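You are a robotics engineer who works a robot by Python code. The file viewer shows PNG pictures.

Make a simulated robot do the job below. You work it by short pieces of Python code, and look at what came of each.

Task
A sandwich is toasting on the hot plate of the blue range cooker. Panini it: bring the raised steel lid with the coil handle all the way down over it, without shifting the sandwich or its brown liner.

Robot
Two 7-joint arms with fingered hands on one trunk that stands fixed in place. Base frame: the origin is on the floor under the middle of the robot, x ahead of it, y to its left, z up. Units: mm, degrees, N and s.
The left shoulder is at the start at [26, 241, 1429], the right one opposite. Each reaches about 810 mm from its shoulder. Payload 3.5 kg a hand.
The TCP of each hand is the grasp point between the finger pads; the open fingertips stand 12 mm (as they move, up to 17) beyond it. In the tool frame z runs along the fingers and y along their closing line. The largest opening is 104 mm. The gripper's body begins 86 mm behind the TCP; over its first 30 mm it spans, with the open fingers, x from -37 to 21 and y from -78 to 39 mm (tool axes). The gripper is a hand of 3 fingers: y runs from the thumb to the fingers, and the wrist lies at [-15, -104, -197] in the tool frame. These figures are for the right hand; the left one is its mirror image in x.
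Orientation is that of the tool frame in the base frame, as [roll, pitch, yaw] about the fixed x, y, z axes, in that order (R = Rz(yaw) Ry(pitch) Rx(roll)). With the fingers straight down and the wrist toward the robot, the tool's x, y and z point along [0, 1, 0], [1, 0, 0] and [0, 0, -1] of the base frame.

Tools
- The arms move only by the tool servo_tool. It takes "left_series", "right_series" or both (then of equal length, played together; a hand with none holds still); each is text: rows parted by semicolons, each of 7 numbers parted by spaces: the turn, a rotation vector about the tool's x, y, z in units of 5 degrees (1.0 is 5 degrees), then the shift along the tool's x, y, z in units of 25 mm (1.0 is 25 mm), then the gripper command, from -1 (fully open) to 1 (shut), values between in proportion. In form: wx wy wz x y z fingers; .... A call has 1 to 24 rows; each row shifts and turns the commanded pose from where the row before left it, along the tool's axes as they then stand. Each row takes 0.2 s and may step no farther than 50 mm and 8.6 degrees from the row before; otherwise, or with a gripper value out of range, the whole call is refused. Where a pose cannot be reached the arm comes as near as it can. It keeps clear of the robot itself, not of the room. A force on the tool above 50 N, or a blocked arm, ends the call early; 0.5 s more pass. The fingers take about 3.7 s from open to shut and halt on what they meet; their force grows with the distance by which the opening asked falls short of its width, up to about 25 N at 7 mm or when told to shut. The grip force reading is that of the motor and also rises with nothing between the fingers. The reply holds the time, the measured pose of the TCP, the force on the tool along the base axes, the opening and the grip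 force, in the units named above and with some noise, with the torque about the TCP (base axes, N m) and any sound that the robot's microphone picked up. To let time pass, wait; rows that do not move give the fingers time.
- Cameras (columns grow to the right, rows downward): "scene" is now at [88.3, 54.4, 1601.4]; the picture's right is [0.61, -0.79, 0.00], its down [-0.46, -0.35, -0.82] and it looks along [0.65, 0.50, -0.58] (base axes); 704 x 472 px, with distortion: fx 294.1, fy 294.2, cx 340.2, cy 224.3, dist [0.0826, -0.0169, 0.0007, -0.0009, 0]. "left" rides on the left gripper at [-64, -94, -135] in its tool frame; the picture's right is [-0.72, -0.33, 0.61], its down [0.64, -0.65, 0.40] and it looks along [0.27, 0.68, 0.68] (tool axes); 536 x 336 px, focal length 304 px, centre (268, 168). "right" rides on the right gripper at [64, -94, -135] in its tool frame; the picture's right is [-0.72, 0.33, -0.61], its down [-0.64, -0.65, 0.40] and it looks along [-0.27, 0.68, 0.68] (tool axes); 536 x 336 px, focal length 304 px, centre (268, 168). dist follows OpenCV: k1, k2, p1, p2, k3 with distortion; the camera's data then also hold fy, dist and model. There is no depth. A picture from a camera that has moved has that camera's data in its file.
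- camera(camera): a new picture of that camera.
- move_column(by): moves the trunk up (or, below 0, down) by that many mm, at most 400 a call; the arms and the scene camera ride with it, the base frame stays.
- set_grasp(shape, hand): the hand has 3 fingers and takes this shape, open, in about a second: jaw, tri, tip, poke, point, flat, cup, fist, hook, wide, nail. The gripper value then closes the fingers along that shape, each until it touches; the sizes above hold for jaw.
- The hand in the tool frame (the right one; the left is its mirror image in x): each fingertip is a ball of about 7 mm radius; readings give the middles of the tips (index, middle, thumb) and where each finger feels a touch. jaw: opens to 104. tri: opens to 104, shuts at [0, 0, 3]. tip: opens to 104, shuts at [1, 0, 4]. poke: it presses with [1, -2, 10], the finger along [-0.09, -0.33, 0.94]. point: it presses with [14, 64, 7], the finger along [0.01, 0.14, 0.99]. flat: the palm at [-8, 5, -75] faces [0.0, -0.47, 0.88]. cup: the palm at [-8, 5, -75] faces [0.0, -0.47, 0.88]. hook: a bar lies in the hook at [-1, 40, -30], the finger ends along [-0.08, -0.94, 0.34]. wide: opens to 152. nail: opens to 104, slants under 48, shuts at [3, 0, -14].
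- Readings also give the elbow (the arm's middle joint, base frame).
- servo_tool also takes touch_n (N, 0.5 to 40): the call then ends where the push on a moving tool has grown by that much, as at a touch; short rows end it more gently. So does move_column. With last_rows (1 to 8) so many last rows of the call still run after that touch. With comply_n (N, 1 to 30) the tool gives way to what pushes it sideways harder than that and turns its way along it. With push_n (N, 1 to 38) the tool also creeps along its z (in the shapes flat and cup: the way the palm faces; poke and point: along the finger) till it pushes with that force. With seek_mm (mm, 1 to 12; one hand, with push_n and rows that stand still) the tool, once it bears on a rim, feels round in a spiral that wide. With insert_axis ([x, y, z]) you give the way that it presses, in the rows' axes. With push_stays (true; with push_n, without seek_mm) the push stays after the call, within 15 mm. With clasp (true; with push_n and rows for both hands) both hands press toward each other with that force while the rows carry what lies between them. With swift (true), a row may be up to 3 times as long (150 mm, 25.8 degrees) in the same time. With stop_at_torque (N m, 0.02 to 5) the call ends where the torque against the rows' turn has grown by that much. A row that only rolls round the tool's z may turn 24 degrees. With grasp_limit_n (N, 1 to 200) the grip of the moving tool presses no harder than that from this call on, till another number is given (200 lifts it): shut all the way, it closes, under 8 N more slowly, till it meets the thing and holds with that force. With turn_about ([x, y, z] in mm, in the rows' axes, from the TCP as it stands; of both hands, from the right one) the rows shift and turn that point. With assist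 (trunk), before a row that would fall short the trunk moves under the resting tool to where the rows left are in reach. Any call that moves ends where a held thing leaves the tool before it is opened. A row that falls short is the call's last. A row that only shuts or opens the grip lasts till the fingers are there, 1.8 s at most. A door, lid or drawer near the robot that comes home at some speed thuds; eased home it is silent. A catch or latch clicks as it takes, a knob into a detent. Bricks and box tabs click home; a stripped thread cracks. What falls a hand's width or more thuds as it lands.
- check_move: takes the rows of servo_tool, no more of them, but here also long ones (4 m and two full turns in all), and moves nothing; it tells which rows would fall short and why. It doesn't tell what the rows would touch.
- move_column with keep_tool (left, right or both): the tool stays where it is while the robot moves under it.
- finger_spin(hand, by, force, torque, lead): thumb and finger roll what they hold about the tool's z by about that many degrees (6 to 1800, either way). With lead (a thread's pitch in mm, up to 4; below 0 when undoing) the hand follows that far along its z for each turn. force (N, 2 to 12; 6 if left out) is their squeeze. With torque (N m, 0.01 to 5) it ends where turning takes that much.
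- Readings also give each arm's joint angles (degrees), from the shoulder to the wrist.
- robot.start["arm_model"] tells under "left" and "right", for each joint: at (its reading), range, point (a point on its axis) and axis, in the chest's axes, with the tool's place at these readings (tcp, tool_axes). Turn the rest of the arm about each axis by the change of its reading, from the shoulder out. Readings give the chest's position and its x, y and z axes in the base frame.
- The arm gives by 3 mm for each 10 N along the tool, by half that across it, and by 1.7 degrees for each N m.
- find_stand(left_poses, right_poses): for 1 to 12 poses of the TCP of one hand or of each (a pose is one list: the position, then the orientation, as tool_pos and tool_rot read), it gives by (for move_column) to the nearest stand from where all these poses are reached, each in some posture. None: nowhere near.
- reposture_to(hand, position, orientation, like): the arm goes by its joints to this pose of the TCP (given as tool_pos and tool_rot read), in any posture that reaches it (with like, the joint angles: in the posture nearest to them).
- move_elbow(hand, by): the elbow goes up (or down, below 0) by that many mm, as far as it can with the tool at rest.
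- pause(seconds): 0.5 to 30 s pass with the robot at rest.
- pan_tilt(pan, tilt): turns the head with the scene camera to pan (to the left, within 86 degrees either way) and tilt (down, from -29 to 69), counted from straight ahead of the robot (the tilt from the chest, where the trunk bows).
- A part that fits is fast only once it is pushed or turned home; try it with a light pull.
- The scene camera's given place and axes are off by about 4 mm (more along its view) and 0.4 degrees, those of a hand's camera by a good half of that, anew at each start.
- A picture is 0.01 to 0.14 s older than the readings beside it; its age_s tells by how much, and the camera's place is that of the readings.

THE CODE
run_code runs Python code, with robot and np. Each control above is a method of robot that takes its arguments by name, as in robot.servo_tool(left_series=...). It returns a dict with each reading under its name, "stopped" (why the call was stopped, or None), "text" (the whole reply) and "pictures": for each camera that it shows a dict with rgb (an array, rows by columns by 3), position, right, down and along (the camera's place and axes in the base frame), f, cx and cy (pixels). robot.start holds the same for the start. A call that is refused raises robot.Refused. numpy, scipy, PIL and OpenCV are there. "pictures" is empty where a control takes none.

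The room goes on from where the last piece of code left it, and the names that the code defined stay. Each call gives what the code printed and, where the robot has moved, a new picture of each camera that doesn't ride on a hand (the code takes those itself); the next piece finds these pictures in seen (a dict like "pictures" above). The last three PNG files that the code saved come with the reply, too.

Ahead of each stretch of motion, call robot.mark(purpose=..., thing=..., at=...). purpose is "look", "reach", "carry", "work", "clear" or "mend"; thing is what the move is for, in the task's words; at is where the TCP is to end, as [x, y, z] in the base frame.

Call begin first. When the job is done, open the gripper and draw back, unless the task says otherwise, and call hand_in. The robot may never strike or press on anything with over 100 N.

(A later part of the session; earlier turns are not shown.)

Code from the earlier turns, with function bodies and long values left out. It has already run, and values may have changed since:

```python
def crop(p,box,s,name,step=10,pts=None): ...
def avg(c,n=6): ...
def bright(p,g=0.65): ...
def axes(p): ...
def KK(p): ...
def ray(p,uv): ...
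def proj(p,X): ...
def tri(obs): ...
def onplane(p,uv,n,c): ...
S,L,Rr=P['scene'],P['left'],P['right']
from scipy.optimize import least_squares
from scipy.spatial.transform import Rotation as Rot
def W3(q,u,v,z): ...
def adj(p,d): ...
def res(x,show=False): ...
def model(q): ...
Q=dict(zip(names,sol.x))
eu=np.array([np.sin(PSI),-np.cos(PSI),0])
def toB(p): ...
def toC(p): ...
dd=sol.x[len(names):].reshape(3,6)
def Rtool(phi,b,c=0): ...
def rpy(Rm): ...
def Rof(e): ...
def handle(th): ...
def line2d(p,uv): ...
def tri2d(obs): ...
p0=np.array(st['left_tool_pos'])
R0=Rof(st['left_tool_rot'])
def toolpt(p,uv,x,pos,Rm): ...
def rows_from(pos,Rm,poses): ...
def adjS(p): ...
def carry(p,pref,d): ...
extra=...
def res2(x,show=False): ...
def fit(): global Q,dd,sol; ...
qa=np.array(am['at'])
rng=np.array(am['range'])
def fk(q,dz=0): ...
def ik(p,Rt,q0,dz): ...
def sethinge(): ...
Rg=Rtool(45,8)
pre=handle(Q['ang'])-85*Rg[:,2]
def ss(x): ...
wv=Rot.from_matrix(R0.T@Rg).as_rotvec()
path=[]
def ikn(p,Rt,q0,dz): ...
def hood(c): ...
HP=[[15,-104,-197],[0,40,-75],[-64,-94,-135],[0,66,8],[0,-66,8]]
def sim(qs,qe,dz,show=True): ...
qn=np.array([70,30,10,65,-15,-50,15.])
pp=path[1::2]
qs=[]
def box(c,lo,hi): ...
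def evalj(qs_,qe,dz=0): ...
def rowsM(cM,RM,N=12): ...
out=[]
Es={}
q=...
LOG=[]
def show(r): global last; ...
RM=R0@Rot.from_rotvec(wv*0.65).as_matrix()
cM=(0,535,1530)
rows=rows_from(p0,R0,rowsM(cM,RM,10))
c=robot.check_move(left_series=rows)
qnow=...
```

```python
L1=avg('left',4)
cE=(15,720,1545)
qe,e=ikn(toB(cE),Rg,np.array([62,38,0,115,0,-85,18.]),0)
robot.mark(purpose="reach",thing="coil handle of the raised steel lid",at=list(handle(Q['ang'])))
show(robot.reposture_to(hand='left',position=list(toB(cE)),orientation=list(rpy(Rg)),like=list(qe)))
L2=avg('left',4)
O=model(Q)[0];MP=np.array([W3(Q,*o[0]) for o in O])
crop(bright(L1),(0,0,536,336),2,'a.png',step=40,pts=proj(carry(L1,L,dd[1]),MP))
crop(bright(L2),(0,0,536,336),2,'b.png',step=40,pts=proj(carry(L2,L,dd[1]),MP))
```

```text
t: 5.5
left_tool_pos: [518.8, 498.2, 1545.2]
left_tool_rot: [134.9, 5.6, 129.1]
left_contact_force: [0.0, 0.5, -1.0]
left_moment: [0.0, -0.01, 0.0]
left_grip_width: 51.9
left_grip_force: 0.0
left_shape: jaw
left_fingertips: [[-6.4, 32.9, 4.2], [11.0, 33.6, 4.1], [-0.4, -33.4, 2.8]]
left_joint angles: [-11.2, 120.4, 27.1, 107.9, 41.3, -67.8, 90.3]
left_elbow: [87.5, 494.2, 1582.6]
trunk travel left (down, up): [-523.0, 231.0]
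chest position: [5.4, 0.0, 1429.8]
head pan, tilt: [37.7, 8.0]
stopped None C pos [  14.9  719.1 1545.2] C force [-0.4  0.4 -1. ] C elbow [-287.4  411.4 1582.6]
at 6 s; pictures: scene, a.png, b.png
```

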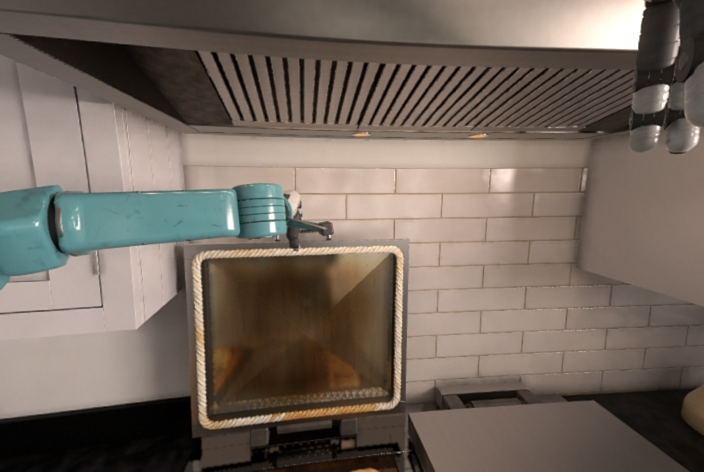

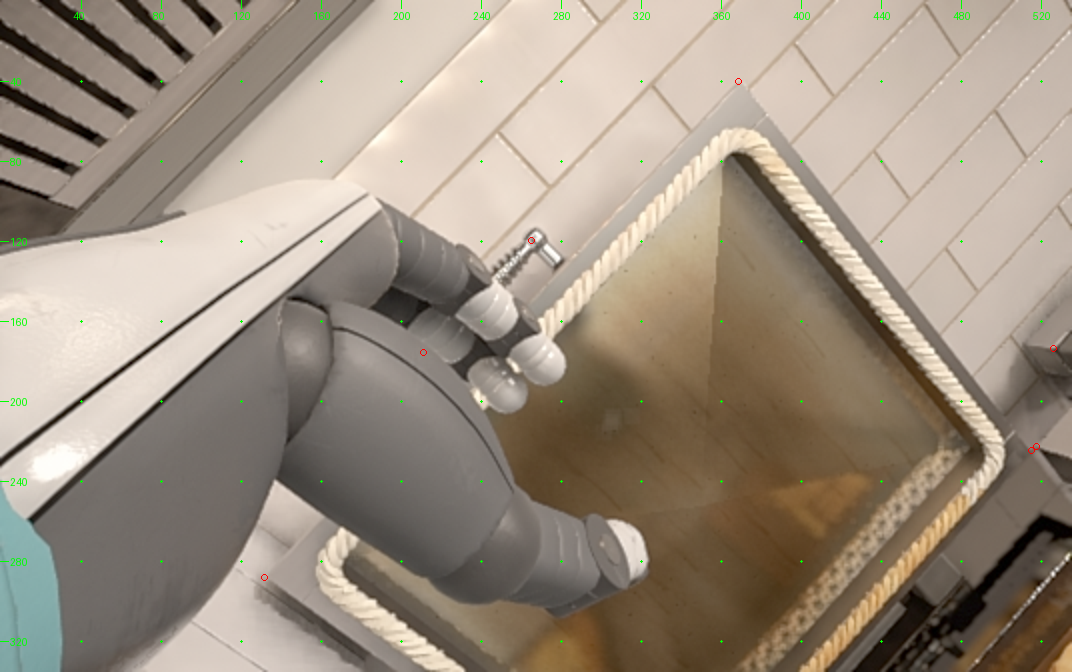

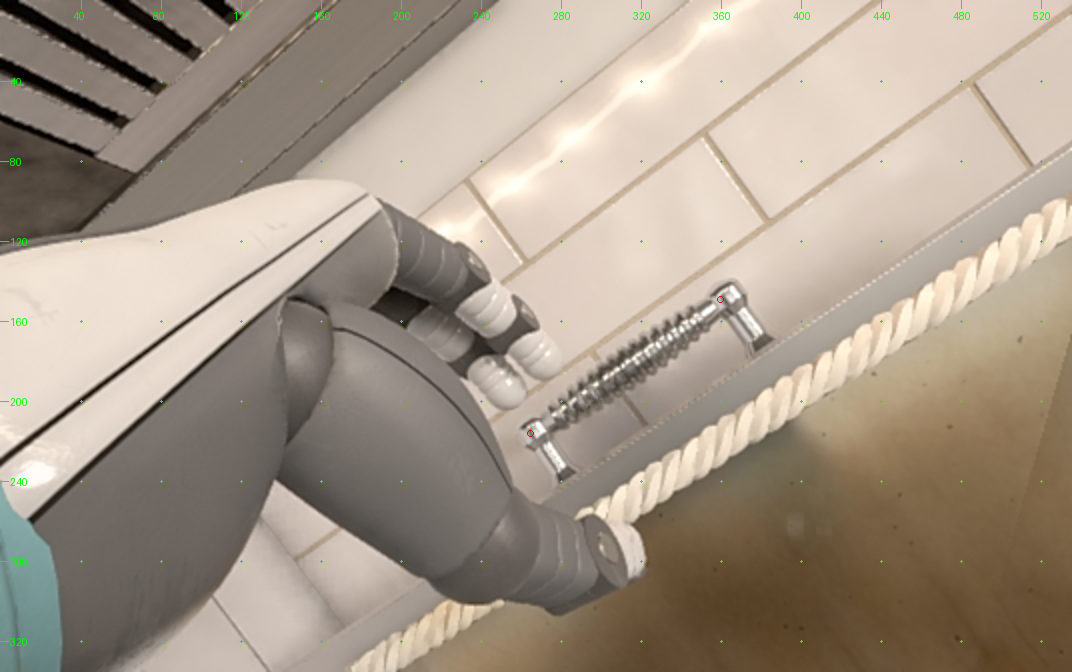

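```python
qprev=qnow.copy();qnow=np.array(last['left_joint angles']);like0=qe.copy()
print('min norm',ikn(toB(cE),Rg,qprev,0)[0])
def ikfix(p,Rt,q0,dz,j,val):
    def f(q):
        a,b,_=fk(q,dz);return np.r_[a-p,5*Rot.from_matrix(b.T@Rt).as_rotvec(degrees=True),3*(q[j]-val)]
    s=least_squares(f,np.clip(q0,rng[:,0]+.1,rng[:,1]-.1),bounds=(rng[:,0],rng[:,1]));return s.x,np.linalg.norm(s.fun)
for j1 in [-40,-30,-20,-11,0,10,20,30,45]:
    q,e=ikfix(toB(cE),Rg,qnow,0,0,j1);print(q,round(e,1),'to like',round(np.linalg.norm(q-like0),1),round(np.abs(q-like0).max(),1),'to prev',round(np.linalg.norm(q-qprev),1))
for c in [(15,720,1545),(15,720,1500),(15,680,1500),(15,760,1570)]:
    for like in [np.array([60,25,10,115,-15,-80,5.]),np.array([62,38,0,115,0,-85,18.]),np.array([65,50,-15,115,10,-80,20.]),np.array([85,62,-40,110,20,-85,50.])]:
        q,e=ikn(toB(c),Rg,like,0);print(c,q,evalj(qnow,q))
```

```text
min norm [ -7.4 125.9  19.  107.9  43.1 -63.9  95.9]
[-40.  109.1  66.4 107.9  33.6 -78.8  76.3] 0.0 to like 159.0 103.9 to prev 92.3
[-30.  111.1  53.9 107.9  35.7 -76.4  79.9] 0.0 to like 150.7 93.9 to prev 78.4
[-20.  114.7  40.4 107.9  38.1 -73.   84.6] 0.0 to like 145.3 83.9 to prev 65.2
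[-11.  121.1  26.2 107.9  41.3 -67.7  91.3] 0.0 to like 145.6 85.5 to prev 55.5
[ -1.8 144.1  -0.  108.6  46.9 -49.2 112.6] 6.9 to like 170.0 108.5 to prev 67.5
[  2.3 139.7  -0.  111.1  45.9 -50.1 108.8] 30.1 to like 163.1 104.1 to prev 62.3
[  7.4 133.2  -0.  113.7  44.3 -51.9 103.5] 52.4 to like 153.4 97.6 to prev 56.2
[ 16.1 118.8  -0.  117.5  40.  -56.9  92.3] 72.5 to like 132.6 83.2 to prev 49.5
[ 54.7  43.1   0.  114.    1.7 -89.8  30.1] 41.4 to like 17.2 9.2 to prev 128.0
(15, 720, 1545) [ 65.3  21.2  10.5 107.9 -15.  -91.9   6.7] {'len': 424, 'dev': 190, 'sink': 52, 'hw': 156, 'hh': 126, 'cab': 120, 'lid': 33}
(15, 720, 1545) [ 63.9  35.6  -0.6 107.9  -3.9 -94.4  22. ] {'len': 393, 'dev': 177, 'sink': 53, 'hw': 157, 'hh': 132, 'cab': 133, 'lid': 37}
(15, 720, 1545) [ 65.2  46.1  -9.9 107.9   4.4 -94.4  33.4] {'len': 375, 'dev': 170, 'sink': 53, 'hw': 158, 'hh': 135, 'cab': 140, 'lid': 40}
(15, 720, 1545) [ 80.8  65.2 -40.1 107.9  20.2 -89.5  55.3] {'len': 369, 'dev': 167, 'sink': 57, 'hw': 158, 'hh': 137, 'cab': 141, 'lid': 43}
(15, 720, 1500) [ 56.4  20.1  13.1 112.8 -14.5 -88.6   8.2] {'len': 388, 'dev': 171, 'sink': 31, 'hw': 160, 'hh': 135, 'cab': 140, 'lid': 39}
(15, 720, 1500) [ 54.   35.3   2.8 112.8  -4.8 -91.3  24.4] {'len': 359, 'dev': 158, 'sink': 31, 'hw': 161, 'hh': 138, 'cab': 152, 'lid': 42}
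(15, 720, 1500) [ 54.4  46.7  -6.  112.7   2.9 -91.5  36.7] {'len': 340, 'dev': 150, 'sink': 30, 'hw': 161, 'hh': 140, 'cab': 159, 'lid': 45}
(15, 720, 1500) [ 73.6  69.9 -41.6 112.7  18.6 -86.4  63. ] {'len': 340, 'dev': 149, 'sink': 32, 'hw': 161, 'hh': 141, 'cab': 156, 'lid': 48}
(15, 680, 1500) [ 55.2  18.4  11.5 121.2 -16.7 -95.6   7.5] {'len': 367, 'dev': 162, 'sink': 32, 'hw': 161, 'hh': 139, 'cab': 155, 'lid': 56}
(15, 680, 1500) [ 53.1  34.4   2.  121.2  -6.1 -99.1  24.5] {'len': 343, 'dev': 152, 'sink': 32, 'hw': 161, 'hh': 141, 'cab': 164, 'lid': 60}
(15, 680, 1500) [ 53.6  46.1  -6.  121.2   2.1 -99.5  37.2] {'len': 326, 'dev': 145, 'sink': 31, 'hw': 161, 'hh': 143, 'cab': 170, 'lid': 62}
(15, 680, 1500) [ 74.   70.9 -41.3 121.2  19.7 -94.   65.4] {'len': 325, 'dev': 144, 'sink': 31, 'hw': 161, 'hh': 143, 'cab': 165, 'lid': 66}
(15, 760, 1570) [ 72.   23.1   9.8  95.5 -13.9 -85.6   6.5] {'len': 486, 'dev': 213, 'sink': 42, 'hw': 137, 'hh': 114, 'cab': 90, 'lid': 5}
(15, 760, 1570) [ 71.   35.7  -2.2  95.5  -3.2 -87.6  20. ] {'len': 451, 'dev': 200, 'sink': 44, 'hw': 137, 'hh': 119, 'cab': 105, 'lid': 7}
(15, 760, 1570) [ 72.6  44.9 -12.4  95.5   4.8 -87.5  30.1] {'len': 431, 'dev': 192, 'sink': 45, 'hw': 137, 'hh': 119, 'cab': 114, 'lid': 9}
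(15, 760, 1570) [ 85.7  60.8 -40.6  95.5  19.5 -83.4  48.7] {'len': 421, 'dev': 188, 'sink': 54, 'hw': 137, 'hh': 119, 'cab': 119, 'lid': 12}
at 6 s; pictures: none, as the robot has not moved
```

```python
crop(bright(L2),(245,125,405,255),8,'a.png')
crop(bright(L1),(235,25,395,155),7,'b.png')
pc=toB(cE);Rc=Rg.copy()
tail=[(toB(c),Rg,0) for c in [(15,800,1480),(20,700,1330),(20,600,1250),(27,450,1100),(27,340,980)]]
import time
for nm,via in dict(none=[],low=[(15,720,1405)],lowleft=[(-100,700,1405)],lowleft2=[(15,720,1405),(-150,700,1405)],lowback=[(15,720,1405),(-30,620,1405)],left=[(-180,700,1500)],vlow=[(15,720,1300)],vlow2=[(15,720,1300),(-100,680,1300)]).items():
    t=time.time();print(nm,len(via),robot.check_move(left_series=rows_from(pc,Rc,[(toB(c),Rg,0) for c in via]+tail))['text'].split('\n')[0],round(time.time()-t,1))
```

```text
none 0 left hand would fall short: row 4, 5 (row 4: joint 1, 2, 6 at its end (1 is at the shoulder); short by 144.0 mm and 0.0 degrees; another posture of the arm reaches the last pose; with assist the robot looks for a place from which the rows are in reach) 0.2
low 1 left hand would fall short: row 5, 6 (row 5: joint 1, 2, 6 at its end (1 is at the shoulder); short by 144.0 mm and 0.0 degrees; another posture of the arm reaches the last pose; with assist the robot looks for a place from which the rows are in reach) 0.3
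lowleft 1 every row is in reach 0.1
lowleft2 2 left hand would fall short: row 6, 7 (row 6: joint 1, 2, 6 at its end (1 is at the shoulder); short by 143.0 mm and 0.0 degrees; another posture of the arm reaches the last pose; with assist the robot looks for a place from which the rows are in reach) 0.4
lowback 2 left hand would fall short: row 6, 7 (row 6: joint 1, 2, 6 at its end (1 is at the shoulder); short by 144.0 mm and 0.0 degrees; another posture of the arm reaches the last pose; with assist the robot looks for a place from which the rows are in reach) 0.3
left 1 every row is in reach 0.1
vlow 1 left hand would fall short: row 5, 6 (row 5: joint 1, 2, 6 at its end (1 is at the shoulder); short by 143.0 mm and 0.0 degrees; another posture of the arm reaches the last pose; with assist the robot looks for a place from which the rows are in reach) 0.3
vlow2 2 left hand would fall short: row 6, 7 (row 6: joint 1, 2, 6 at its end (1 is at the shoulder); short by 143.0 mm and 0.0 degrees; another posture of the arm reaches the last pose; with assist the robot looks for a place from which the rows are in reach) 0.4
at 6 s; pictures: scene, a.png, b.png
```

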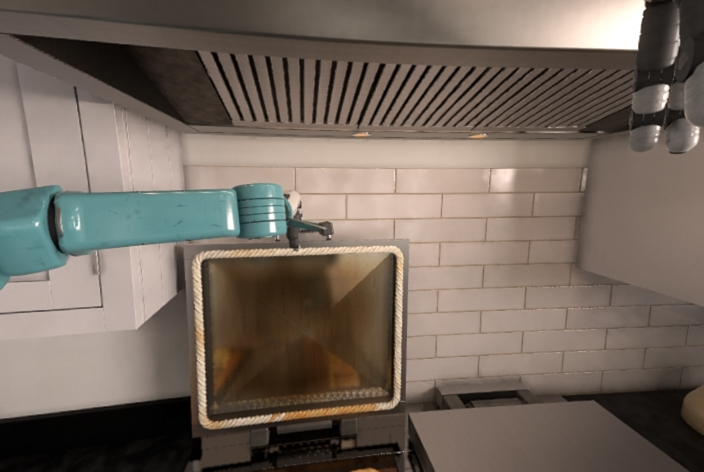

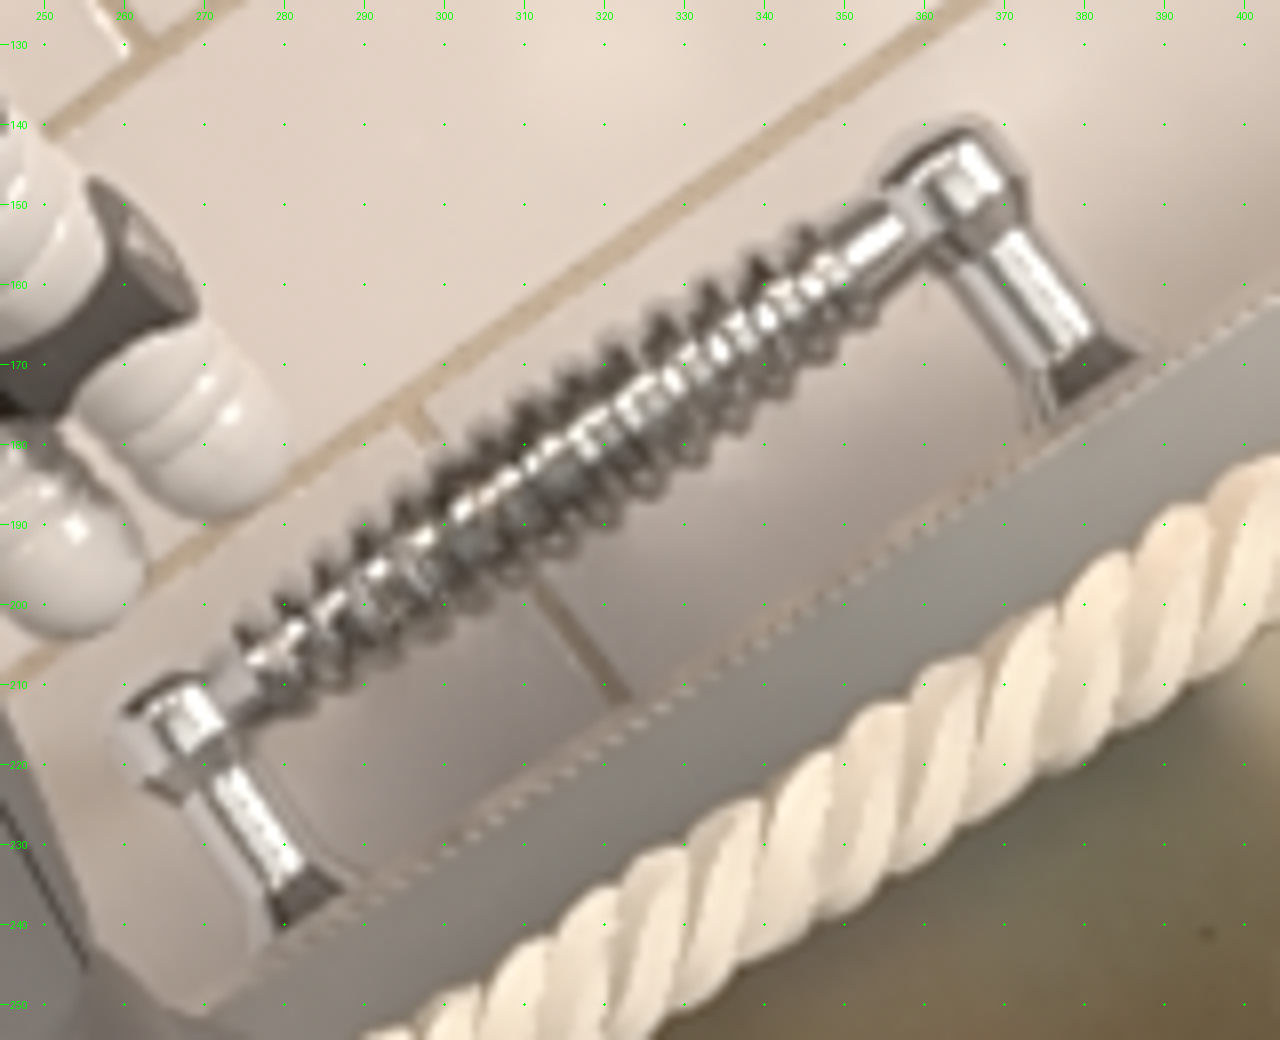

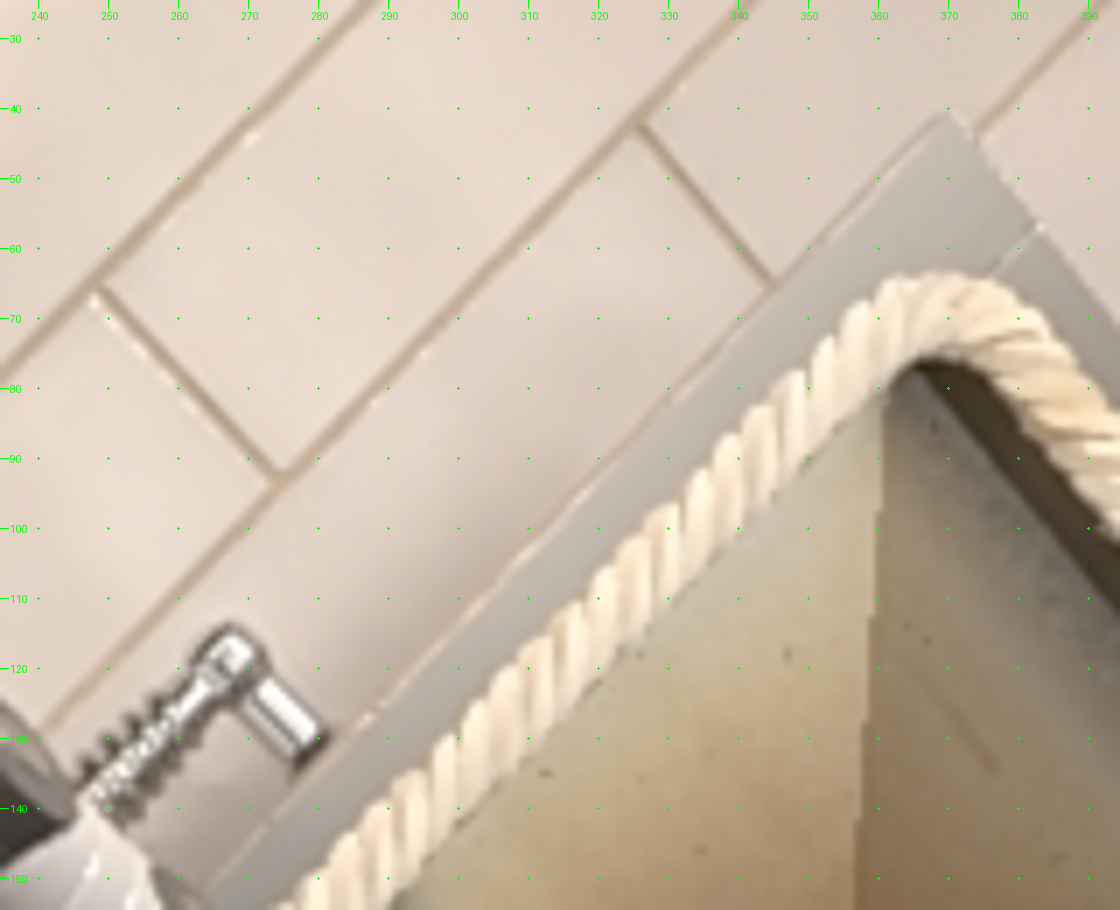

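```python
extra+=[(1,L2,20,(267,216.3),.6),(1,L2,21,(364,148.5),.6),(1,L1,21,(267.3,119),.7),(1,L1,16,(370,39.8),.8),(1,L1,17,(131,289),1.5)]
fit();sethinge()
q=qnow.copy()
for dz in range(10,141,10): q,e=ikn(pc,Rc,q,dz)
print('raised',q,toC(fk(q,140)[2][3]));q140=q
pre=handle(Q['ang'])-85*Rg[:,2];cpre=toC(pre);print(cpre)
for c in [(15,720,1545),(15,760,1560),(15,790,1580)]:
    for like in [np.array([40,25,10,115,-15,-80,15.]),np.array([35,50,0,115,0,-80,40.])]:
        q,e=ikn(toB(c),Rg,like,140);print(c,q,evalj(q140,q,140))
D=np.array([0,0,140.])
tail=[(toB(c),Rg,0) for c in [cpre-D,(100,800,1300),(120,700,1150),(100,500,1050),(27,340,980)]]
def ok(poses):
    t=robot.check_move(left_series=rows_from(pc,Rc,poses))['text'];return 'every row' in t
for u in [15,-25,-65,-105,-145]:
    for b in [8,20,32]:
        Rv=Rtool(45,b);c=np.array([u,720,1545.])
        print(u,b,'A',ok([(toB(c),Rv,0),(toB(c-D),Rv,0)]+tail),'B',ok([(pc-D,Rc,0),(toB(c-D),Rv,0)]+tail))
```

```text
{'psi': (44.9, 0.2), 'u2': (324.3, 3.2), 'W': (575.6, 4.9), 'vF': (366.9, 3.1), 'vB': (868.4, 7.1), 'zT': (989.5, 6.4), 'zB': (931.0, 6.8), 'z0': (918.1, 8.6), 'hs': (70.6, 0.9), 'vh': (338.7, 3.0), 'zh': (973.7, 6.6), 'zb': (966.3, 6.5), 'u1': (315.5, 3.7), 'vt': (870.6, 5.0), 'zt': (1496.7, 2.2), 'ang': (90.6, 0.5), 'lu0': (35.5, 2.5), 'lu1': (259.0, 3.3), 'lv0': (484.3, 4.4), 'lv1': (786.0, 8.2), 'su': (158.0, 2.8), 'sv': (697.4, 7.2), 'sz': (954.5, 9.6), 'pu0': (-196.4, 4.0), 'pu1': (263.2, 3.3), 'pv0': (452.7, 4.2), 'ku': (457.9, 9.6), 'kv': (937.5, 16.5), 'kz': (983.7, 16.3), 'vFt': (395.2, 3.1), 'vb': (378.4, 3.2)}
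[[2.28, 0.59, -2.08, -0.04, -0.18, -0.16], [-1.78, 2.55, 2.75, -0.05, 0.34, -0.28], [-0.66, -1.04, -0.54, -0.02, 0.26, -0.05]]
0 [ 291.5  249.8 1648.7] [-0.5  0.2]
0 [ 292.4  267.4 1648.2] [-0.4  0.2]
0 [ 174.1  255.6 1649.2] [-0.5 -0.7]
0 [ 403.1   26.8 1672.9] [0.3 0.4]
0 [ 404.3    9.8 1671.5] [0.6 0.1]
0 20 [-0.5  0.1]
0 21 [0.3 0. ]
0 17 [ 0.2 -0.2]
1 20 [0.1 0.1]
1 21 [-0.3  0. ]
1 21 [-0.5  0.1]
1 16 [ 0.1 -0.1]
1 17 [ 1.8 -0.5]
(array([865.7, 995.2]), array([ 870.6, 1496.7]), array([ 913.5, 1524.4]))
{'u': 27.7, 'v': 898.8, 'z': 964.4, 'a': 560.1, 'b': 9.3}
raised [-24.4 112.9  20.9 118.4  19.1 -72.7 109. ] [-290.   437.4 1672.2]
[  15.9  854.  1583.9]
(15, 720, 1545) [ 36.8  22.   14.4 118.5 -12.6 -79.1  18.7] {'len': 260, 'dev': 120, 'sink': 15, 'hw': 153, 'hh': 125, 'cab': 191, 'lid': 68}
(15, 720, 1545) [ 33.2  46.   -0.2 118.4  -3.  -82.7  44.7] {'len': 222, 'dev': 104, 'sink': 16, 'hw': 156, 'hh': 132, 'cab': 207, 'lid': 69}
(15, 760, 1560) [ 42.5  24.5  14.3 108.5 -10.6 -74.7  18. ] {'len': 302, 'dev': 134, 'sink': 3, 'hw': 144, 'hh': 112, 'cab': 171, 'lid': 52}
(15, 760, 1560) [ 39.6  46.4  -1.8 108.5  -1.  -77.1  42.2] {'len': 258, 'dev': 116, 'sink': 5, 'hw': 147, 'hh': 123, 'cab': 190, 'lid': 52}
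(15, 790, 1580) [ 48.7  26.4  13.3 100.   -9.3 -71.8  17. ] {'len': 347, 'dev': 150, 'sink': 0, 'hw': 127, 'hh': 100, 'cab': 152, 'lid': 57}
(15, 790, 1580) [ 46.7  46.   -3.7 100.    0.5 -73.5  39. ] {'len': 299, 'dev': 131, 'sink': 0, 'hw': 127, 'hh': 109, 'cab': 172, 'lid': 53}
15 8 A False B False
15 20 A False B False
15 32 A True B True
-25 8 A False B False
-25 20 A True B False
-25 32 A True B True
-65 8 A True B True
-65 20 A True B True
-65 32 A True B True
-105 8 A True B True
-105 20 A True B True
-105 32 A True B False
-145 8 A True B False
-145 20 A True B False
-145 32 A True B False
at 6 s; pictures: scene
```

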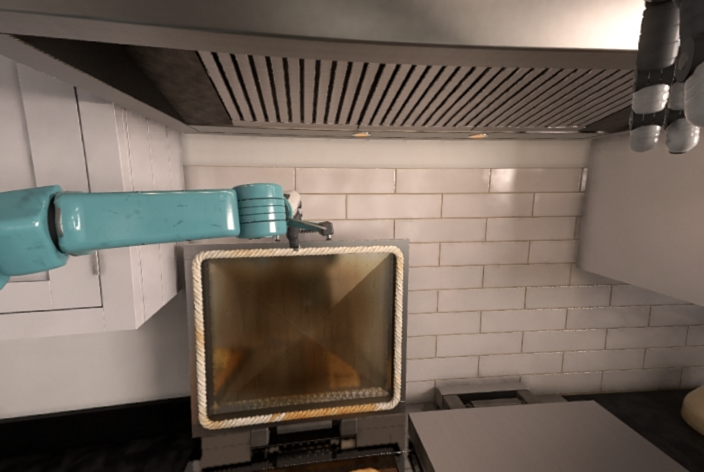

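```python
for dz in [130,145,160,175]:
  D=np.array([0,0,dz*1.])
  for f0,f1,b in [(45,45,8),(45,45,0),(50,45,0),(45,40,0),(48,48,4)]:
    Rv=Rtool(45,32);c=np.array([-45,720,1545.])
    poses=[(toB(c),Rv,0),(toB(c-D),Rv,0),(pre-D,Rtool(f0,b),0)]
    q=np.array([60,30,10,60,-15,-40,20.]);Qs=[]
    for th in np.linspace(90.6,-1,17):
        Rk=Rtool(f1+(f0-f1)*th/90,b);poses.append((handle(th)+8*Rk[:,2]-D,Rk,0));q,e=ik(poses[-1][0],Rk,q,0);Qs.append(q)
    Qs=np.array(Qs)
    print(dz,f0,f1,b,'J4',Qs[0,3].round(),Qs[:,3].max().round(),Qs[-1,3].round(),'J7',Qs[-1,6].round(),robot.check_move(left_series=rows_from(pc,Rc,poses))['text'].split('\n')[0][:150])
```

```text
130 45 45 8 J4 56.0 144.0 45.0 J7 147.0 left hand would fall short: row 11, 12, 13 (row 11: joint 4 at its end (1 is at the shoulder); short by 15.0 mm and 0.0 degrees; the last pose is in r
130 45 45 0 J4 53.0 143.0 41.0 J7 141.0 left hand would fall short: row 20 (row 20: the arm would meet the robot's body; short by 5.0 mm and 0.0 degrees; the last pose is in reach with the t
130 50 45 0 J4 49.0 144.0 41.0 J7 142.0 left hand would fall short: row 20 (row 20: the arm would meet the robot's body; short by 5.0 mm and 0.0 degrees; the last pose is in reach with the t
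130 45 40 0 J4 53.0 142.0 20.0 J7 153.0 left hand would fall short: row 20 (row 20: the arm would meet the robot's body; short by 27.0 mm and 0.0 degrees; the last pose is in reach with the 
130 48 48 4 J4 53.0 144.0 50.0 J7 140.0 left hand would fall short: row 12, 13 (row 12: joint 4 at its end (1 is at the shoulder); short by 56.0 mm and 0.0 degrees; another posture of the ar
145 45 45 8 J4 56.0 144.0 33.0 J7 154.0 left hand would fall short: row 20 (row 20: the arm would meet the robot's body; short by 14.0 mm and 0.0 degrees; the last pose is in reach with the 
145 45 45 0 J4 54.0 141.0 27.0 J7 149.0 left hand would fall short: row 20 (row 20: the arm would meet the robot's body; short by 17.0 mm and 0.0 degrees; the last pose is in reach with the 
145 50 45 0 J4 50.0 142.0 27.0 J7 149.0 left hand would fall short: row 20 (row 20: the arm would meet the robot's body; short by 17.0 mm and 0.0 degrees; the last pose is in reach with the 
145 45 40 0 J4 54.0 140.0 11.0 J7 158.0 left hand would fall short: row 20 (row 20: the arm would meet the robot's body; short by 40.0 mm and 0.0 degrees; the last pose is in reach with the 
145 48 48 4 J4 53.0 144.0 41.0 J7 146.0 every row is in reach
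160 45 45 8 J4 56.0 142.0 11.0 J7 166.0 left hand would fall short: row 20 (row 20: the arm would meet the robot's body; short by 28.0 mm and 0.0 degrees; the last pose is in reach with the 
160 45 45 0 J4 54.0 139.0 11.0 J7 158.0 left hand would fall short: row 20 (row 20: the arm would meet the robot's body; short by 32.0 mm and 0.0 degrees; the last pose is in reach with the 
160 50 45 0 J4 50.0 140.0 11.0 J7 158.0 left hand would fall short: row 20 (row 20: the arm would meet the robot's body; short by 32.0 mm and 0.0 degrees; the last pose is in reach with the 
160 45 40 0 J4 54.0 138.0 11.0 J7 158.0 left hand would fall short: row 20 (row 20: the arm would meet the robot's body; short by 53.0 mm and 0.0 degrees; the last pose is in reach with the 
160 48 48 4 J4 53.0 142.0 26.0 J7 154.0 left hand would fall short: row 20 (row 20: the arm would meet the robot's body; short by 13.0 mm and 0.0 degrees; the last pose is in reach with the 
175 45 45 8 J4 56.0 140.0 11.0 J7 166.0 left hand would fall short: row 20 (row 20: the arm would meet the robot's body; short by 40.0 mm and 0.0 degrees; the last pose is in reach with the 
175 45 45 0 J4 53.0 137.0 11.0 J7 158.0 left hand would fall short: row 20 (row 20: the arm would meet the robot's body; short by 44.0 mm and 0.0 degrees; the last pose is in reach with the 
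175 50 45 0 J4 50.0 138.0 11.0 J7 158.0 left hand would fall short: row 20 (row 20: the arm would meet the robot's body; short by 44.0 mm and 0.0 degrees; the last pose is in reach with the 
175 45 40 0 J4 53.0 136.0 11.0 J7 159.0 left hand would fall short: row 19, 20 (row 19: the arm would meet the robot's body; short by 11.0 mm and 0.0 degrees; the last pose is in reach with 
175 48 48 4 J4 53.0 140.0 11.0 J7 162.0 left hand would fall short: row 20 (row 20: the arm would meet the robot's body; short by 27.0 mm and 0.0 degrees; the last pose is in reach with the
at 6 s; pictures: scene
```

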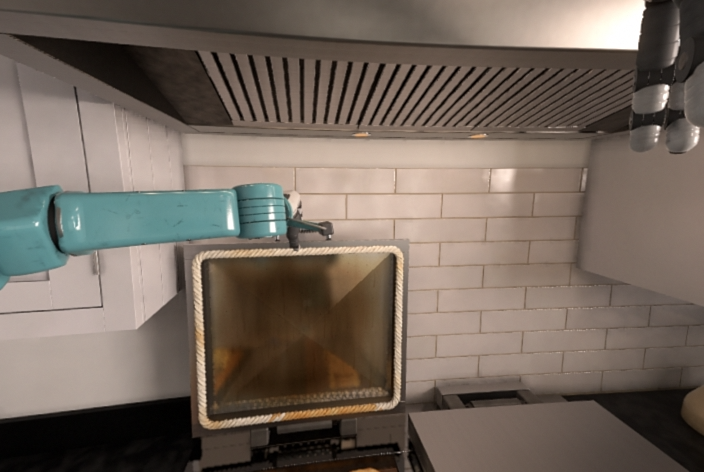

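```python
def Rarc(th,f0=48,fm=44,f1=52,b0=0,b1=10):
    s=ss((42-th)/42.)
    phi=f0+(fm-f0)*np.clip((90-th)/35.,0,1)+(f1-fm)*s
    return Rtool(phi,b0+(b1-b0)*s)
for dz in [120,130,140,150,160]:
  D=np.array([0,0,dz*1.])
  for kw in [dict(),dict(f1=50,b1=0),dict(f1=55,b1=0),dict(f1=55,b1=10)]:
    Rv=Rtool(45,32);c=np.array([-45,720,1545.])
    poses=[(toB(c),Rv,0),(toB(c-D),Rv,0),(pre-D,Rarc(90,**kw),0)]
    for th in np.linspace(90.6,-1.5,19):
        Rk=Rarc(th,**kw);poses.append((handle(th)+10*Rk[:,2]-D,Rk,0))
    poses.append((poses[-1][0]-60*Rk[:,2],Rk,0))
    print(dz,kw,robot.check_move(left_series=rows_from(pc,Rc,poses))['text'].split('\n')[0][:130])
```

```text
120 {} every row is in reach
120 {'f1': 50, 'b1': 0} every row is in reach
120 {'f1': 55, 'b1': 0} every row is in reach
120 {'f1': 55, 'b1': 10} every row is in reach
130 {} every row is in reach
130 {'f1': 50, 'b1': 0} every row is in reach
130 {'f1': 55, 'b1': 0} every row is in reach
130 {'f1': 55, 'b1': 10} every row is in reach
140 {} every row is in reach
140 {'f1': 50, 'b1': 0} every row is in reach
140 {'f1': 55, 'b1': 0} every row is in reach
140 {'f1': 55, 'b1': 10} every row is in reach
150 {} every row is in reach
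150 {'f1': 50, 'b1': 0} left hand would fall short: row 23 (row 23: the arm would meet the robot's body; short by 57.0 mm and 0.0 degrees; another posture
150 {'f1': 55, 'b1': 0} every row is in reach
150 {'f1': 55, 'b1': 10} every row is in reach
160 {} every row is in reach
160 {'f1': 50, 'b1': 0} left hand would fall short: row 22, 23 (row 22: the arm would meet the robot's body; short by 9.0 mm and 0.0 degrees; another post
160 {'f1': 55, 'b1': 0} every row is in reach
160 {'f1': 55, 'b1': 10} every row is in reach
at 6 s; pictures: scene
```

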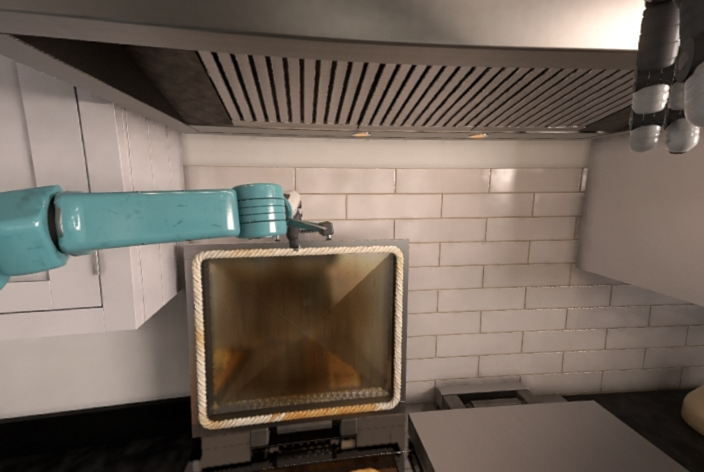

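```python
robot.mark(purpose="reach",thing="coil handle of the raised steel lid",at=[float(x) for x in handle(Q['ang'])])
show(robot.move_column(by=140,keep_tool='left'))
print(last['right_tool_pos'],last['right_contact_force'])
```

```text
t: 8.2
left_tool_pos: [519.2, 498.4, 1544.2]
left_tool_rot: [134.9, 5.5, 129.2]
left_contact_force: [-1.0, -0.3, -0.1]
left_moment: [-0.02, -0.03, 0.02]
left_grip_width: 51.9
left_grip_force: 0.0
left_shape: jaw
left_fingertips: [[-6.4, 32.9, 4.2], [11.0, 33.6, 4.1], [-0.4, -33.4, 2.8]]
left_joint angles: [-26.1, 114.1, 20.8, 117.3, 19.4, -71.7, 109.9]
left_elbow: [104.8, 512.1, 1678.3]
trunk travel left (down, up): [-663.0, 91.0]
chest position: [0.1, -0.6, 1569.6]
head pan, tilt: [37.7, 8.0]
stopped None C pos [  15.   719.5 1544.2] C force [-0.5 -0.9 -0.1] C elbow [-287.8  436.3 1678.3]
[347.3, 21.9, 1816.3] [0.2, 0.6, -0.3]
at 8 s; pictures: scene
```

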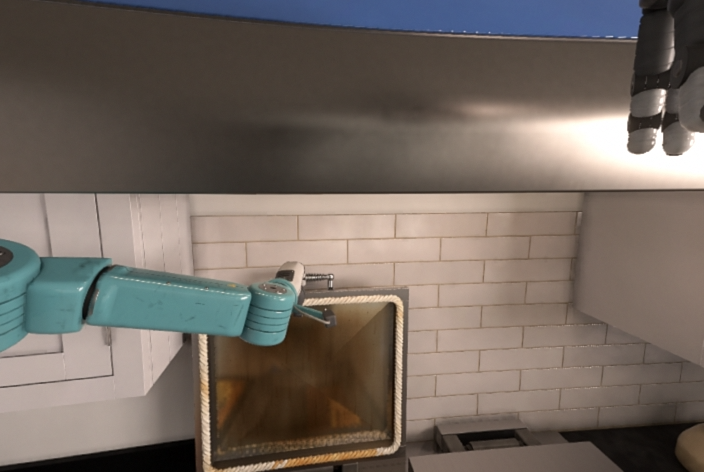

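```python
pc=np.array(last['left_tool_pos']);Rc=Rof(last['left_tool_rot'])
Rp=Rarc(90.6);pre=handle(Q['ang'])-55*Rp[:,2];print(toC(pre))
def bow(du,db,N=14,tp=0.42):
    w=Rot.from_matrix(Rc.T@Rp).as_rotvec();out=[]
    for i in range(1,N+1):
        t=i/N;k=ss(t/tp) if t<tp else ss((1-t)/(1-tp));s=ss(t)**2
        p=pc+(pre-pc)*s+eu*du*k;p[2]=pc[2]+(pre[2]-pc[2])*ss(t/0.9)**2
        out.append((p,Rc@Rot.from_rotvec(w*s).as_matrix()@Rot.from_euler('y',-db*k,degrees=True).as_matrix(),0))
    return out
tailR=[(toB(c),Rp,0) for c in [(100,800,1440),(120,700,1290),(100,500,1190),(27,340,1120)]]
tailA=[(handle(th)+10*Rarc(th)[:,2],Rarc(th),0) for th in np.linspace(90.6,-1,10)]
for db in [0,8,16,24,32]:
    print(db,[(du,int(ok(bow(du,db)+tailR)),int(ok(bow(du,db)+tailA))) for du in [0,-20,-40,-60,-80,-100,-120]])
```

```text
[  27.7  876.7 1565.3]
0 [(0, 0, 0), (-20, 0, 0), (-40, 0, 0), (-60, 0, 0), (-80, 0, 0), (-100, 0, 0), (-120, 0, 0)]
8 [(0, 0, 0), (-20, 0, 0), (-40, 0, 0), (-60, 0, 0), (-80, 0, 0), (-100, 0, 0), (-120, 0, 0)]
16 [(0, 0, 0), (-20, 0, 0), (-40, 1, 1), (-60, 0, 0), (-80, 0, 0), (-100, 0, 0), (-120, 0, 0)]
24 [(0, 0, 0), (-20, 1, 1), (-40, 1, 1), (-60, 0, 0), (-80, 1, 1), (-100, 0, 0), (-120, 0, 0)]
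32 [(0, 1, 1), (-20, 1, 1), (-40, 0, 0), (-60, 0, 0), (-80, 1, 1), (-100, 0, 0), (-120, 0, 0)]
at 8 s; pictures: scene
```

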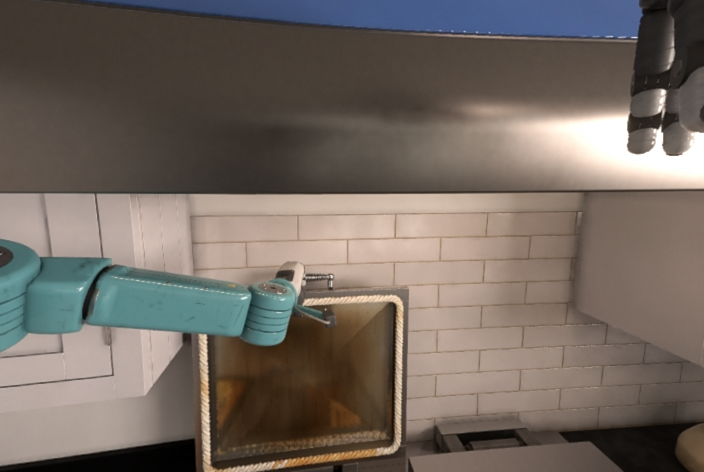

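```python
B=bow(-20,26);print(ok(B+tailR),ok(B+tailA))
def go(poses,**kw):
    global pc,Rc
    rows=rows_from(pc,Rc,poses)
    A=np.array([[float(x) for x in r_.split()] for r_ in rows.split(';')]);print('max step',(np.linalg.norm(A[:,:3],axis=1)*5).max().round(1),(np.linalg.norm(A[:,3:6],axis=1)*25).max().round(1))
    r=robot.servo_tool(left_series=rows,**kw);show(r)
    if r['stopped'] is None: pc,Rc=poses[-1][0].copy(),poses[-1][1].copy()
    else: pc=np.array(r['left_tool_pos']);Rc=Rof(r['left_tool_rot'])
    print('measured-commanded',toC(np.array(r['left_tool_pos'])-pc),toC(Rot.from_matrix(Rof(r['left_tool_rot'])@Rc.T).as_rotvec(degrees=True)))
    return r
if ok(B+tailA):
    robot.mark(purpose="reach",thing="coil handle of the raised steel lid",at=[float(x) for x in handle(Q['ang'])])
    go(B[:6])
    print(ok(B[6:]+tailR),ok(B[6:]+tailA))
```

```text
True True
max step 6.3 11.2
t: 9.9
left_tool_pos: [524.1, 528.4, 1550.4]
left_tool_rot: [130.5, 22.7, 110.8]
left_contact_force: [1.0, -1.2, -0.3]
left_moment: [0.0, 0.04, 0.0]
left_grip_width: 51.9
left_grip_force: 0.1
left_shape: jaw
left_fingertips: [[-6.4, 32.9, 4.2], [11.0, 33.6, 4.1], [-0.4, -33.4, 2.8]]
left_joint angles: [-8.7, 81.1, 19.6, 110.8, 16.4, -40.6, 88.4]
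left_elbow: [40.8, 541.4, 1525.7]
left joints allow a turn about the tool's z of: [30.0, -170.0]
trunk travel left (down, up): [-663.0, 91.0]
chest position: [0.2, -0.6, 1569.7]
head pan, tilt: [37.7, 8.0]
stopped None C pos [  -2.7  744.2 1550.4] C force [ 1.6 -0.1 -0.3] C elbow [-353.8  411.8 1525.7]
measured-commanded [0.3 0.3 1.7] [ 0.2 -0.2  0.2]
True True
at 10 s; pictures: scene
```

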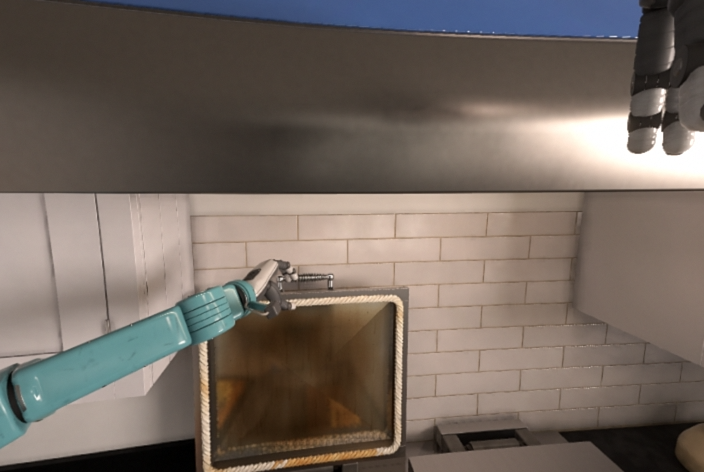

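```python
go(B[6:])
print(ok(tailA))
L3=avg('left',4)
O=model(Q)[0];MP=np.array([W3(Q,*o[0]) for o in O])
crop(bright(L3,0.8),(100,0,536,336),3,'a.png',step=20,pts=proj(carry(L3,L,dd[1]),MP[20:22]))
```

```text
max step 5.9 23.0
t: 11.8
left_tool_pos: [618.8, 593.2, 1562.5]
left_tool_rot: [137.5, 5.0, 130.8]
left_contact_force: [0.4, 1.4, -0.7]
left_moment: [0.02, -0.02, -0.04]
left_grip_width: 51.9
left_grip_force: 0.1
left_shape: jaw
left_fingertips: [[-6.4, 32.9, 4.2], [11.0, 33.6, 4.1], [-0.4, -33.4, 2.8]]
left_joint angles: [-40.0, 133.0, 16.3, 77.4, 33.7, -41.1, 112.9]
left_elbow: [176.3, 456.1, 1713.2]
left joints allow a turn about the tool's z of: [90.0, -70.0]
the left forearm leant on something, up to 27 N
trunk travel left (down, up): [-662.0, 92.0]
chest position: [0.0, 1.5, 1568.0]
head pan, tilt: [37.7, 8.0]
stops so far: 1
stopped in row 8 (left hand): the arm was blocked (forearm on something outside); the commanded pose is now the measured one
stopped stopped in row 8 (left hand): the arm was blocked (forearm on something outside); the commanded pose is now the measured one C pos [  18.5  857.  1562.5] C force [-0.7  1.3 -0.7] C elbow [-197.7  447.3 1713.2]
measured-commanded [0. 0. 0.] [0. 0. 0.]
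False
at 12 s; pictures: scene, a.png
```

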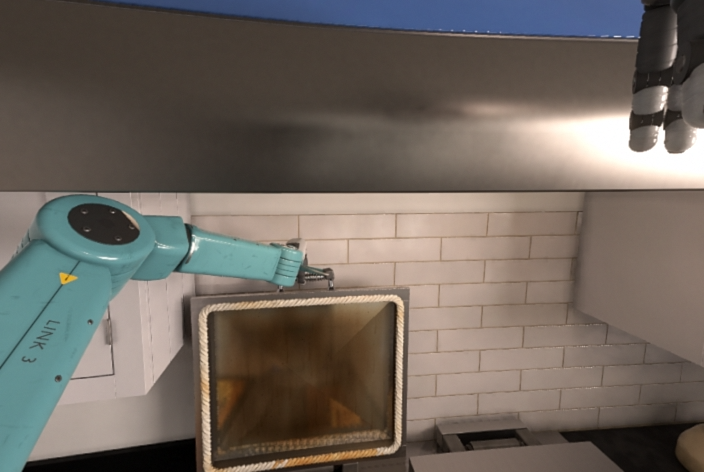

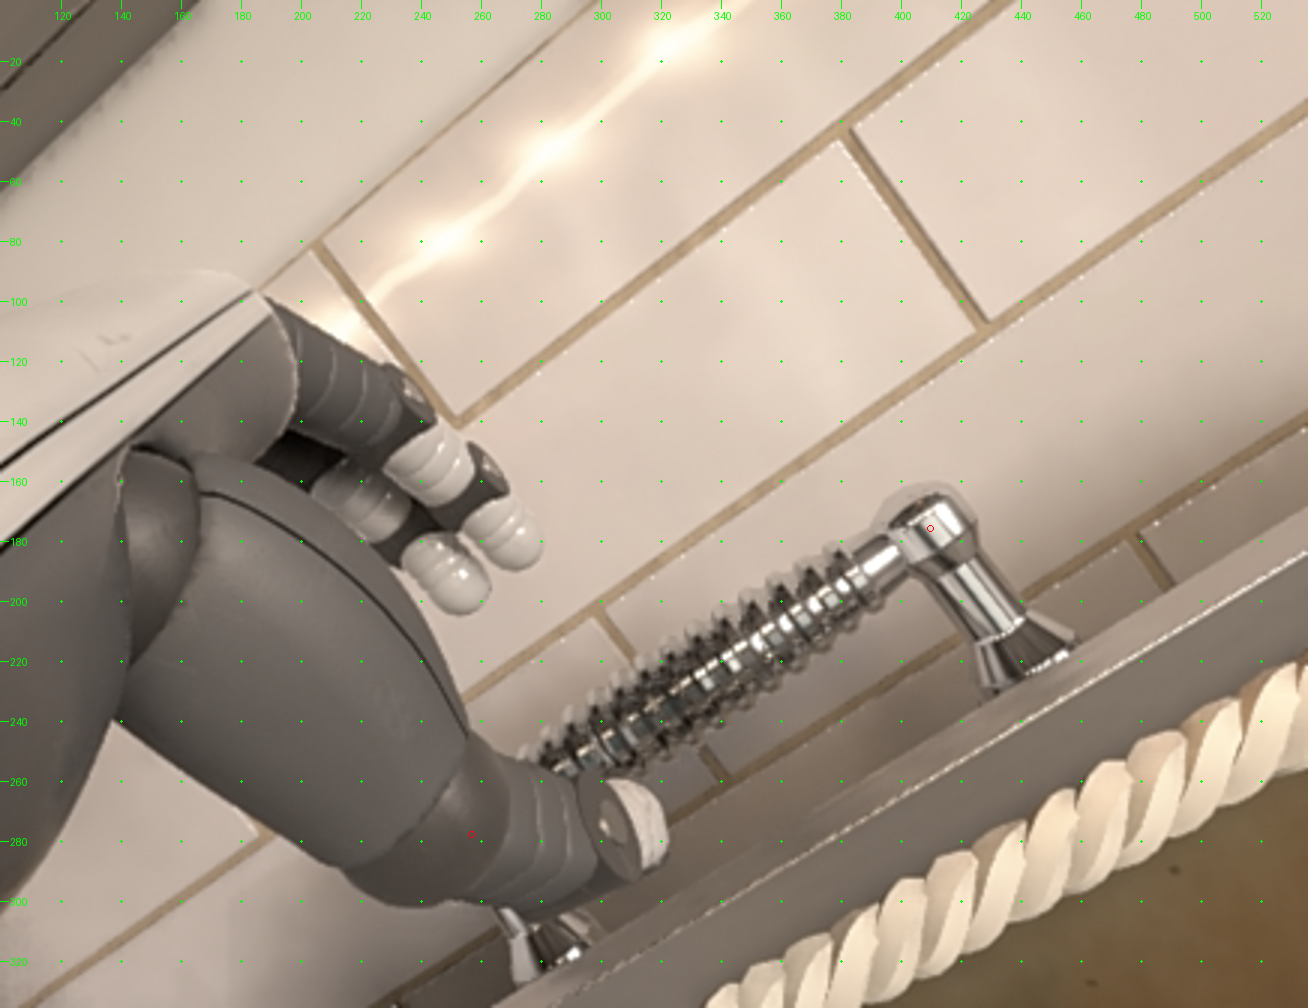

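```python
def jac(q,dz):
    a,b,_=fk(q,dz);J=np.zeros((6,7))
    for i in range(7):
        d=np.zeros(7);d[i]=.01;a2,b2,_=fk(q+d,dz);J[:,i]=np.r_[a2-a,5*Rot.from_matrix(b2@b.T).as_rotvec(degrees=True)]/.01
    return a,b,J
def track(q,poses,dz=140,show=True,n=6):
    q=np.array(q,float);pa,Ra_,_=fk(q,dz)
    for p,Rk,g in poses:
        w=Rot.from_matrix(Ra_.T@Rk).as_rotvec()
        for t in np.arange(1,n+1)/n:
            pt=pa+(p-pa)*t;Rt=Ra_@Rot.from_rotvec(w*t).as_matrix()
            for it in range(3):
                a,b,J=jac(q,dz);e=np.r_[pt-a,5*Rot.from_matrix(Rt@b.T).as_rotvec(degrees=True)]
                dq=J.T@np.linalg.solve(J@J.T+.01*np.eye(6),e)
                bad=((q+dq)<rng[:,0])|((q+dq)>rng[:,1])
                if bad.any(): J[:,bad]=0;dq=J.T@np.linalg.solve(J@J.T+.01*np.eye(6),e)
                q=np.clip(q+dq,rng[:,0],rng[:,1])
        pa,Ra_=p,Rk
        if show: print('  ',q,toC(fk(q,dz)[2][3]),round(np.linalg.norm(fk(q,dz)[0]-p),1))
    return q
qapex=np.array(LOG[-2]['left_joint angles']);qnow=np.array(last['left_joint angles'])
print('replay out');track(LOG[-3]['left_joint angles'],B[:6]);print(qapex)
print('replay back');track(qapex,B[6:]);print(qnow)
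print('swivel here')
for j1 in [-45,-50,-55,-60,-65]:
    q,e=ikfix(pc,Rc,qnow,140,0,j1);print(q,round(e,1),toC(fk(q,140)[2][3]))
print('swivel at apex');q=qapex
for j2 in [80,70,60,50,40,30]:
    q,e=ikfix(B[5][0],B[5][1],q,140,1,j2);print(q,round(e,1),toC(fk(q,140)[2][3]),'->',track(q,B[6:],show=False))
```

```text
replay out
   [-22.5 110.5  19.7 119.   17.8 -70.5 108.4] [-299.6  435.3 1663.6] 0.0
   [-17.9 103.6  17.7 119.7  14.7 -65.5 105.8] [-321.2  430.5 1635.7] 0.0
   [-11.   92.4  16.1 119.5  12.7 -58.6  98.3] [-342.6  423.1 1583.8] 0.0
   [ -9.5  81.3  21.  117.8  14.4 -51.2  87.9] [-349.7  414.2 1529.4] 0.0
   [-10.7  77.7  24.4 115.1  17.  -44.5  84.2] [-351.5  408.9 1512.2] 0.0
   [ -9.7  79.3  22.8 112.   17.8 -41.3  85.3] [-350.5  411.6 1519.9] 0.0
[ -8.7  81.1  19.6 110.8  16.4 -40.6  88.4]
replay back
   [ -6.8  86.6  15.4 108.5  16.  -40.5  93.3] [-346.7  419.8 1555.5] 0.0
   [-14.3 100.5  13.6 104.3  13.1 -40.2 108.8] [-330.2  427.6 1621.2] 0.0
   [-22.9 110.   16.7  98.9  15.9 -41.7 113.5] [-300.8  436.1 1659.6] 0.0
   [-29.5 118.6  18.2  92.2  21.3 -42.8 114.1] [-265.   443.6 1686.6] 0.0
   [-35.1 126.2  18.8  84.7  27.9 -43.2 112.4] [-227.4  449.3 1703.2] 0.0
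   [-40.  132.3  19.   77.1  34.6 -43.1 109.2] [-193.5  453.4 1709.8] 0.0
   [-43.8 136.2  19.   71.1  39.6 -42.9 106. ] [-169.3  456.2 1709.5] 0.0
   [-45.2 137.7  19.1  68.7  41.6 -42.9 104.5] [-160.3  457.2 1708.3] 0.0
[-40.  133.   16.3  77.4  33.7 -41.1 112.9]
swivel here
[-45.  122.6  34.6  79.1  29.6 -47.2  99.9] 0.0 [-224.   462.9 1674.9]
[-50.  119.5  44.2  79.1  28.1 -49.3  94.7] 0.0 [-230.3  467.2 1657.7]
[-55.  117.4  52.7  79.1  26.7 -50.9  90.8] 0.0 [-233.8  470.2 1643.8]
[-60.  115.9  60.6  79.1  25.5 -52.2  87.4] 0.0 [-235.8  472.5 1631.8]
[-65.  114.9  68.2  79.1  24.3 -53.3  84.5] 0.0 [-236.9  474.4 1621. ]
swivel at apex
[-11.5  80.   24.  112.   17.4 -41.   86.6] 0.0 [-351.5  411.5 1523.7] -> [-45.6 137.   20.5  68.7  41.2 -43.4 103.7]
[  3.1  70.   17.8 112.   22.1 -44.9  70.8] 0.0 [-332.6  412.6 1475.4] -> [ 68.7  47.5 -30.3  68.7   0.4 -62.7  45.9]
[ 10.9  60.   18.7 112.   24.9 -49.4  56.7] 0.0 [-303.5  412.5 1433.2] -> [ 66.7  44.8 -24.2  68.7  -2.4 -62.6  42.2]
[ 17.3  50.   21.5 112.   26.1 -54.3  43.6] 0.0 [-265.1  411.3 1398.4] -> [ 64.8  41.  -16.6  68.7  -6.2 -62.3  37.3]
[ 23.4  40.   25.4 112.   25.9 -59.5  31.1] 0.0 [-218.6  409.  1372.8] -> [ 63.4  36.   -7.7  68.7 -11.  -61.5  31.1]
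[ 29.8  30.   30.2 112.   24.4 -64.7  18.7] 0.0 [-165.5  405.6 1358.6] -> [ 63.   29.8   2.1  68.7 -16.6 -59.9  23.6]
at 12 s; pictures: none, as the robot has not moved
```

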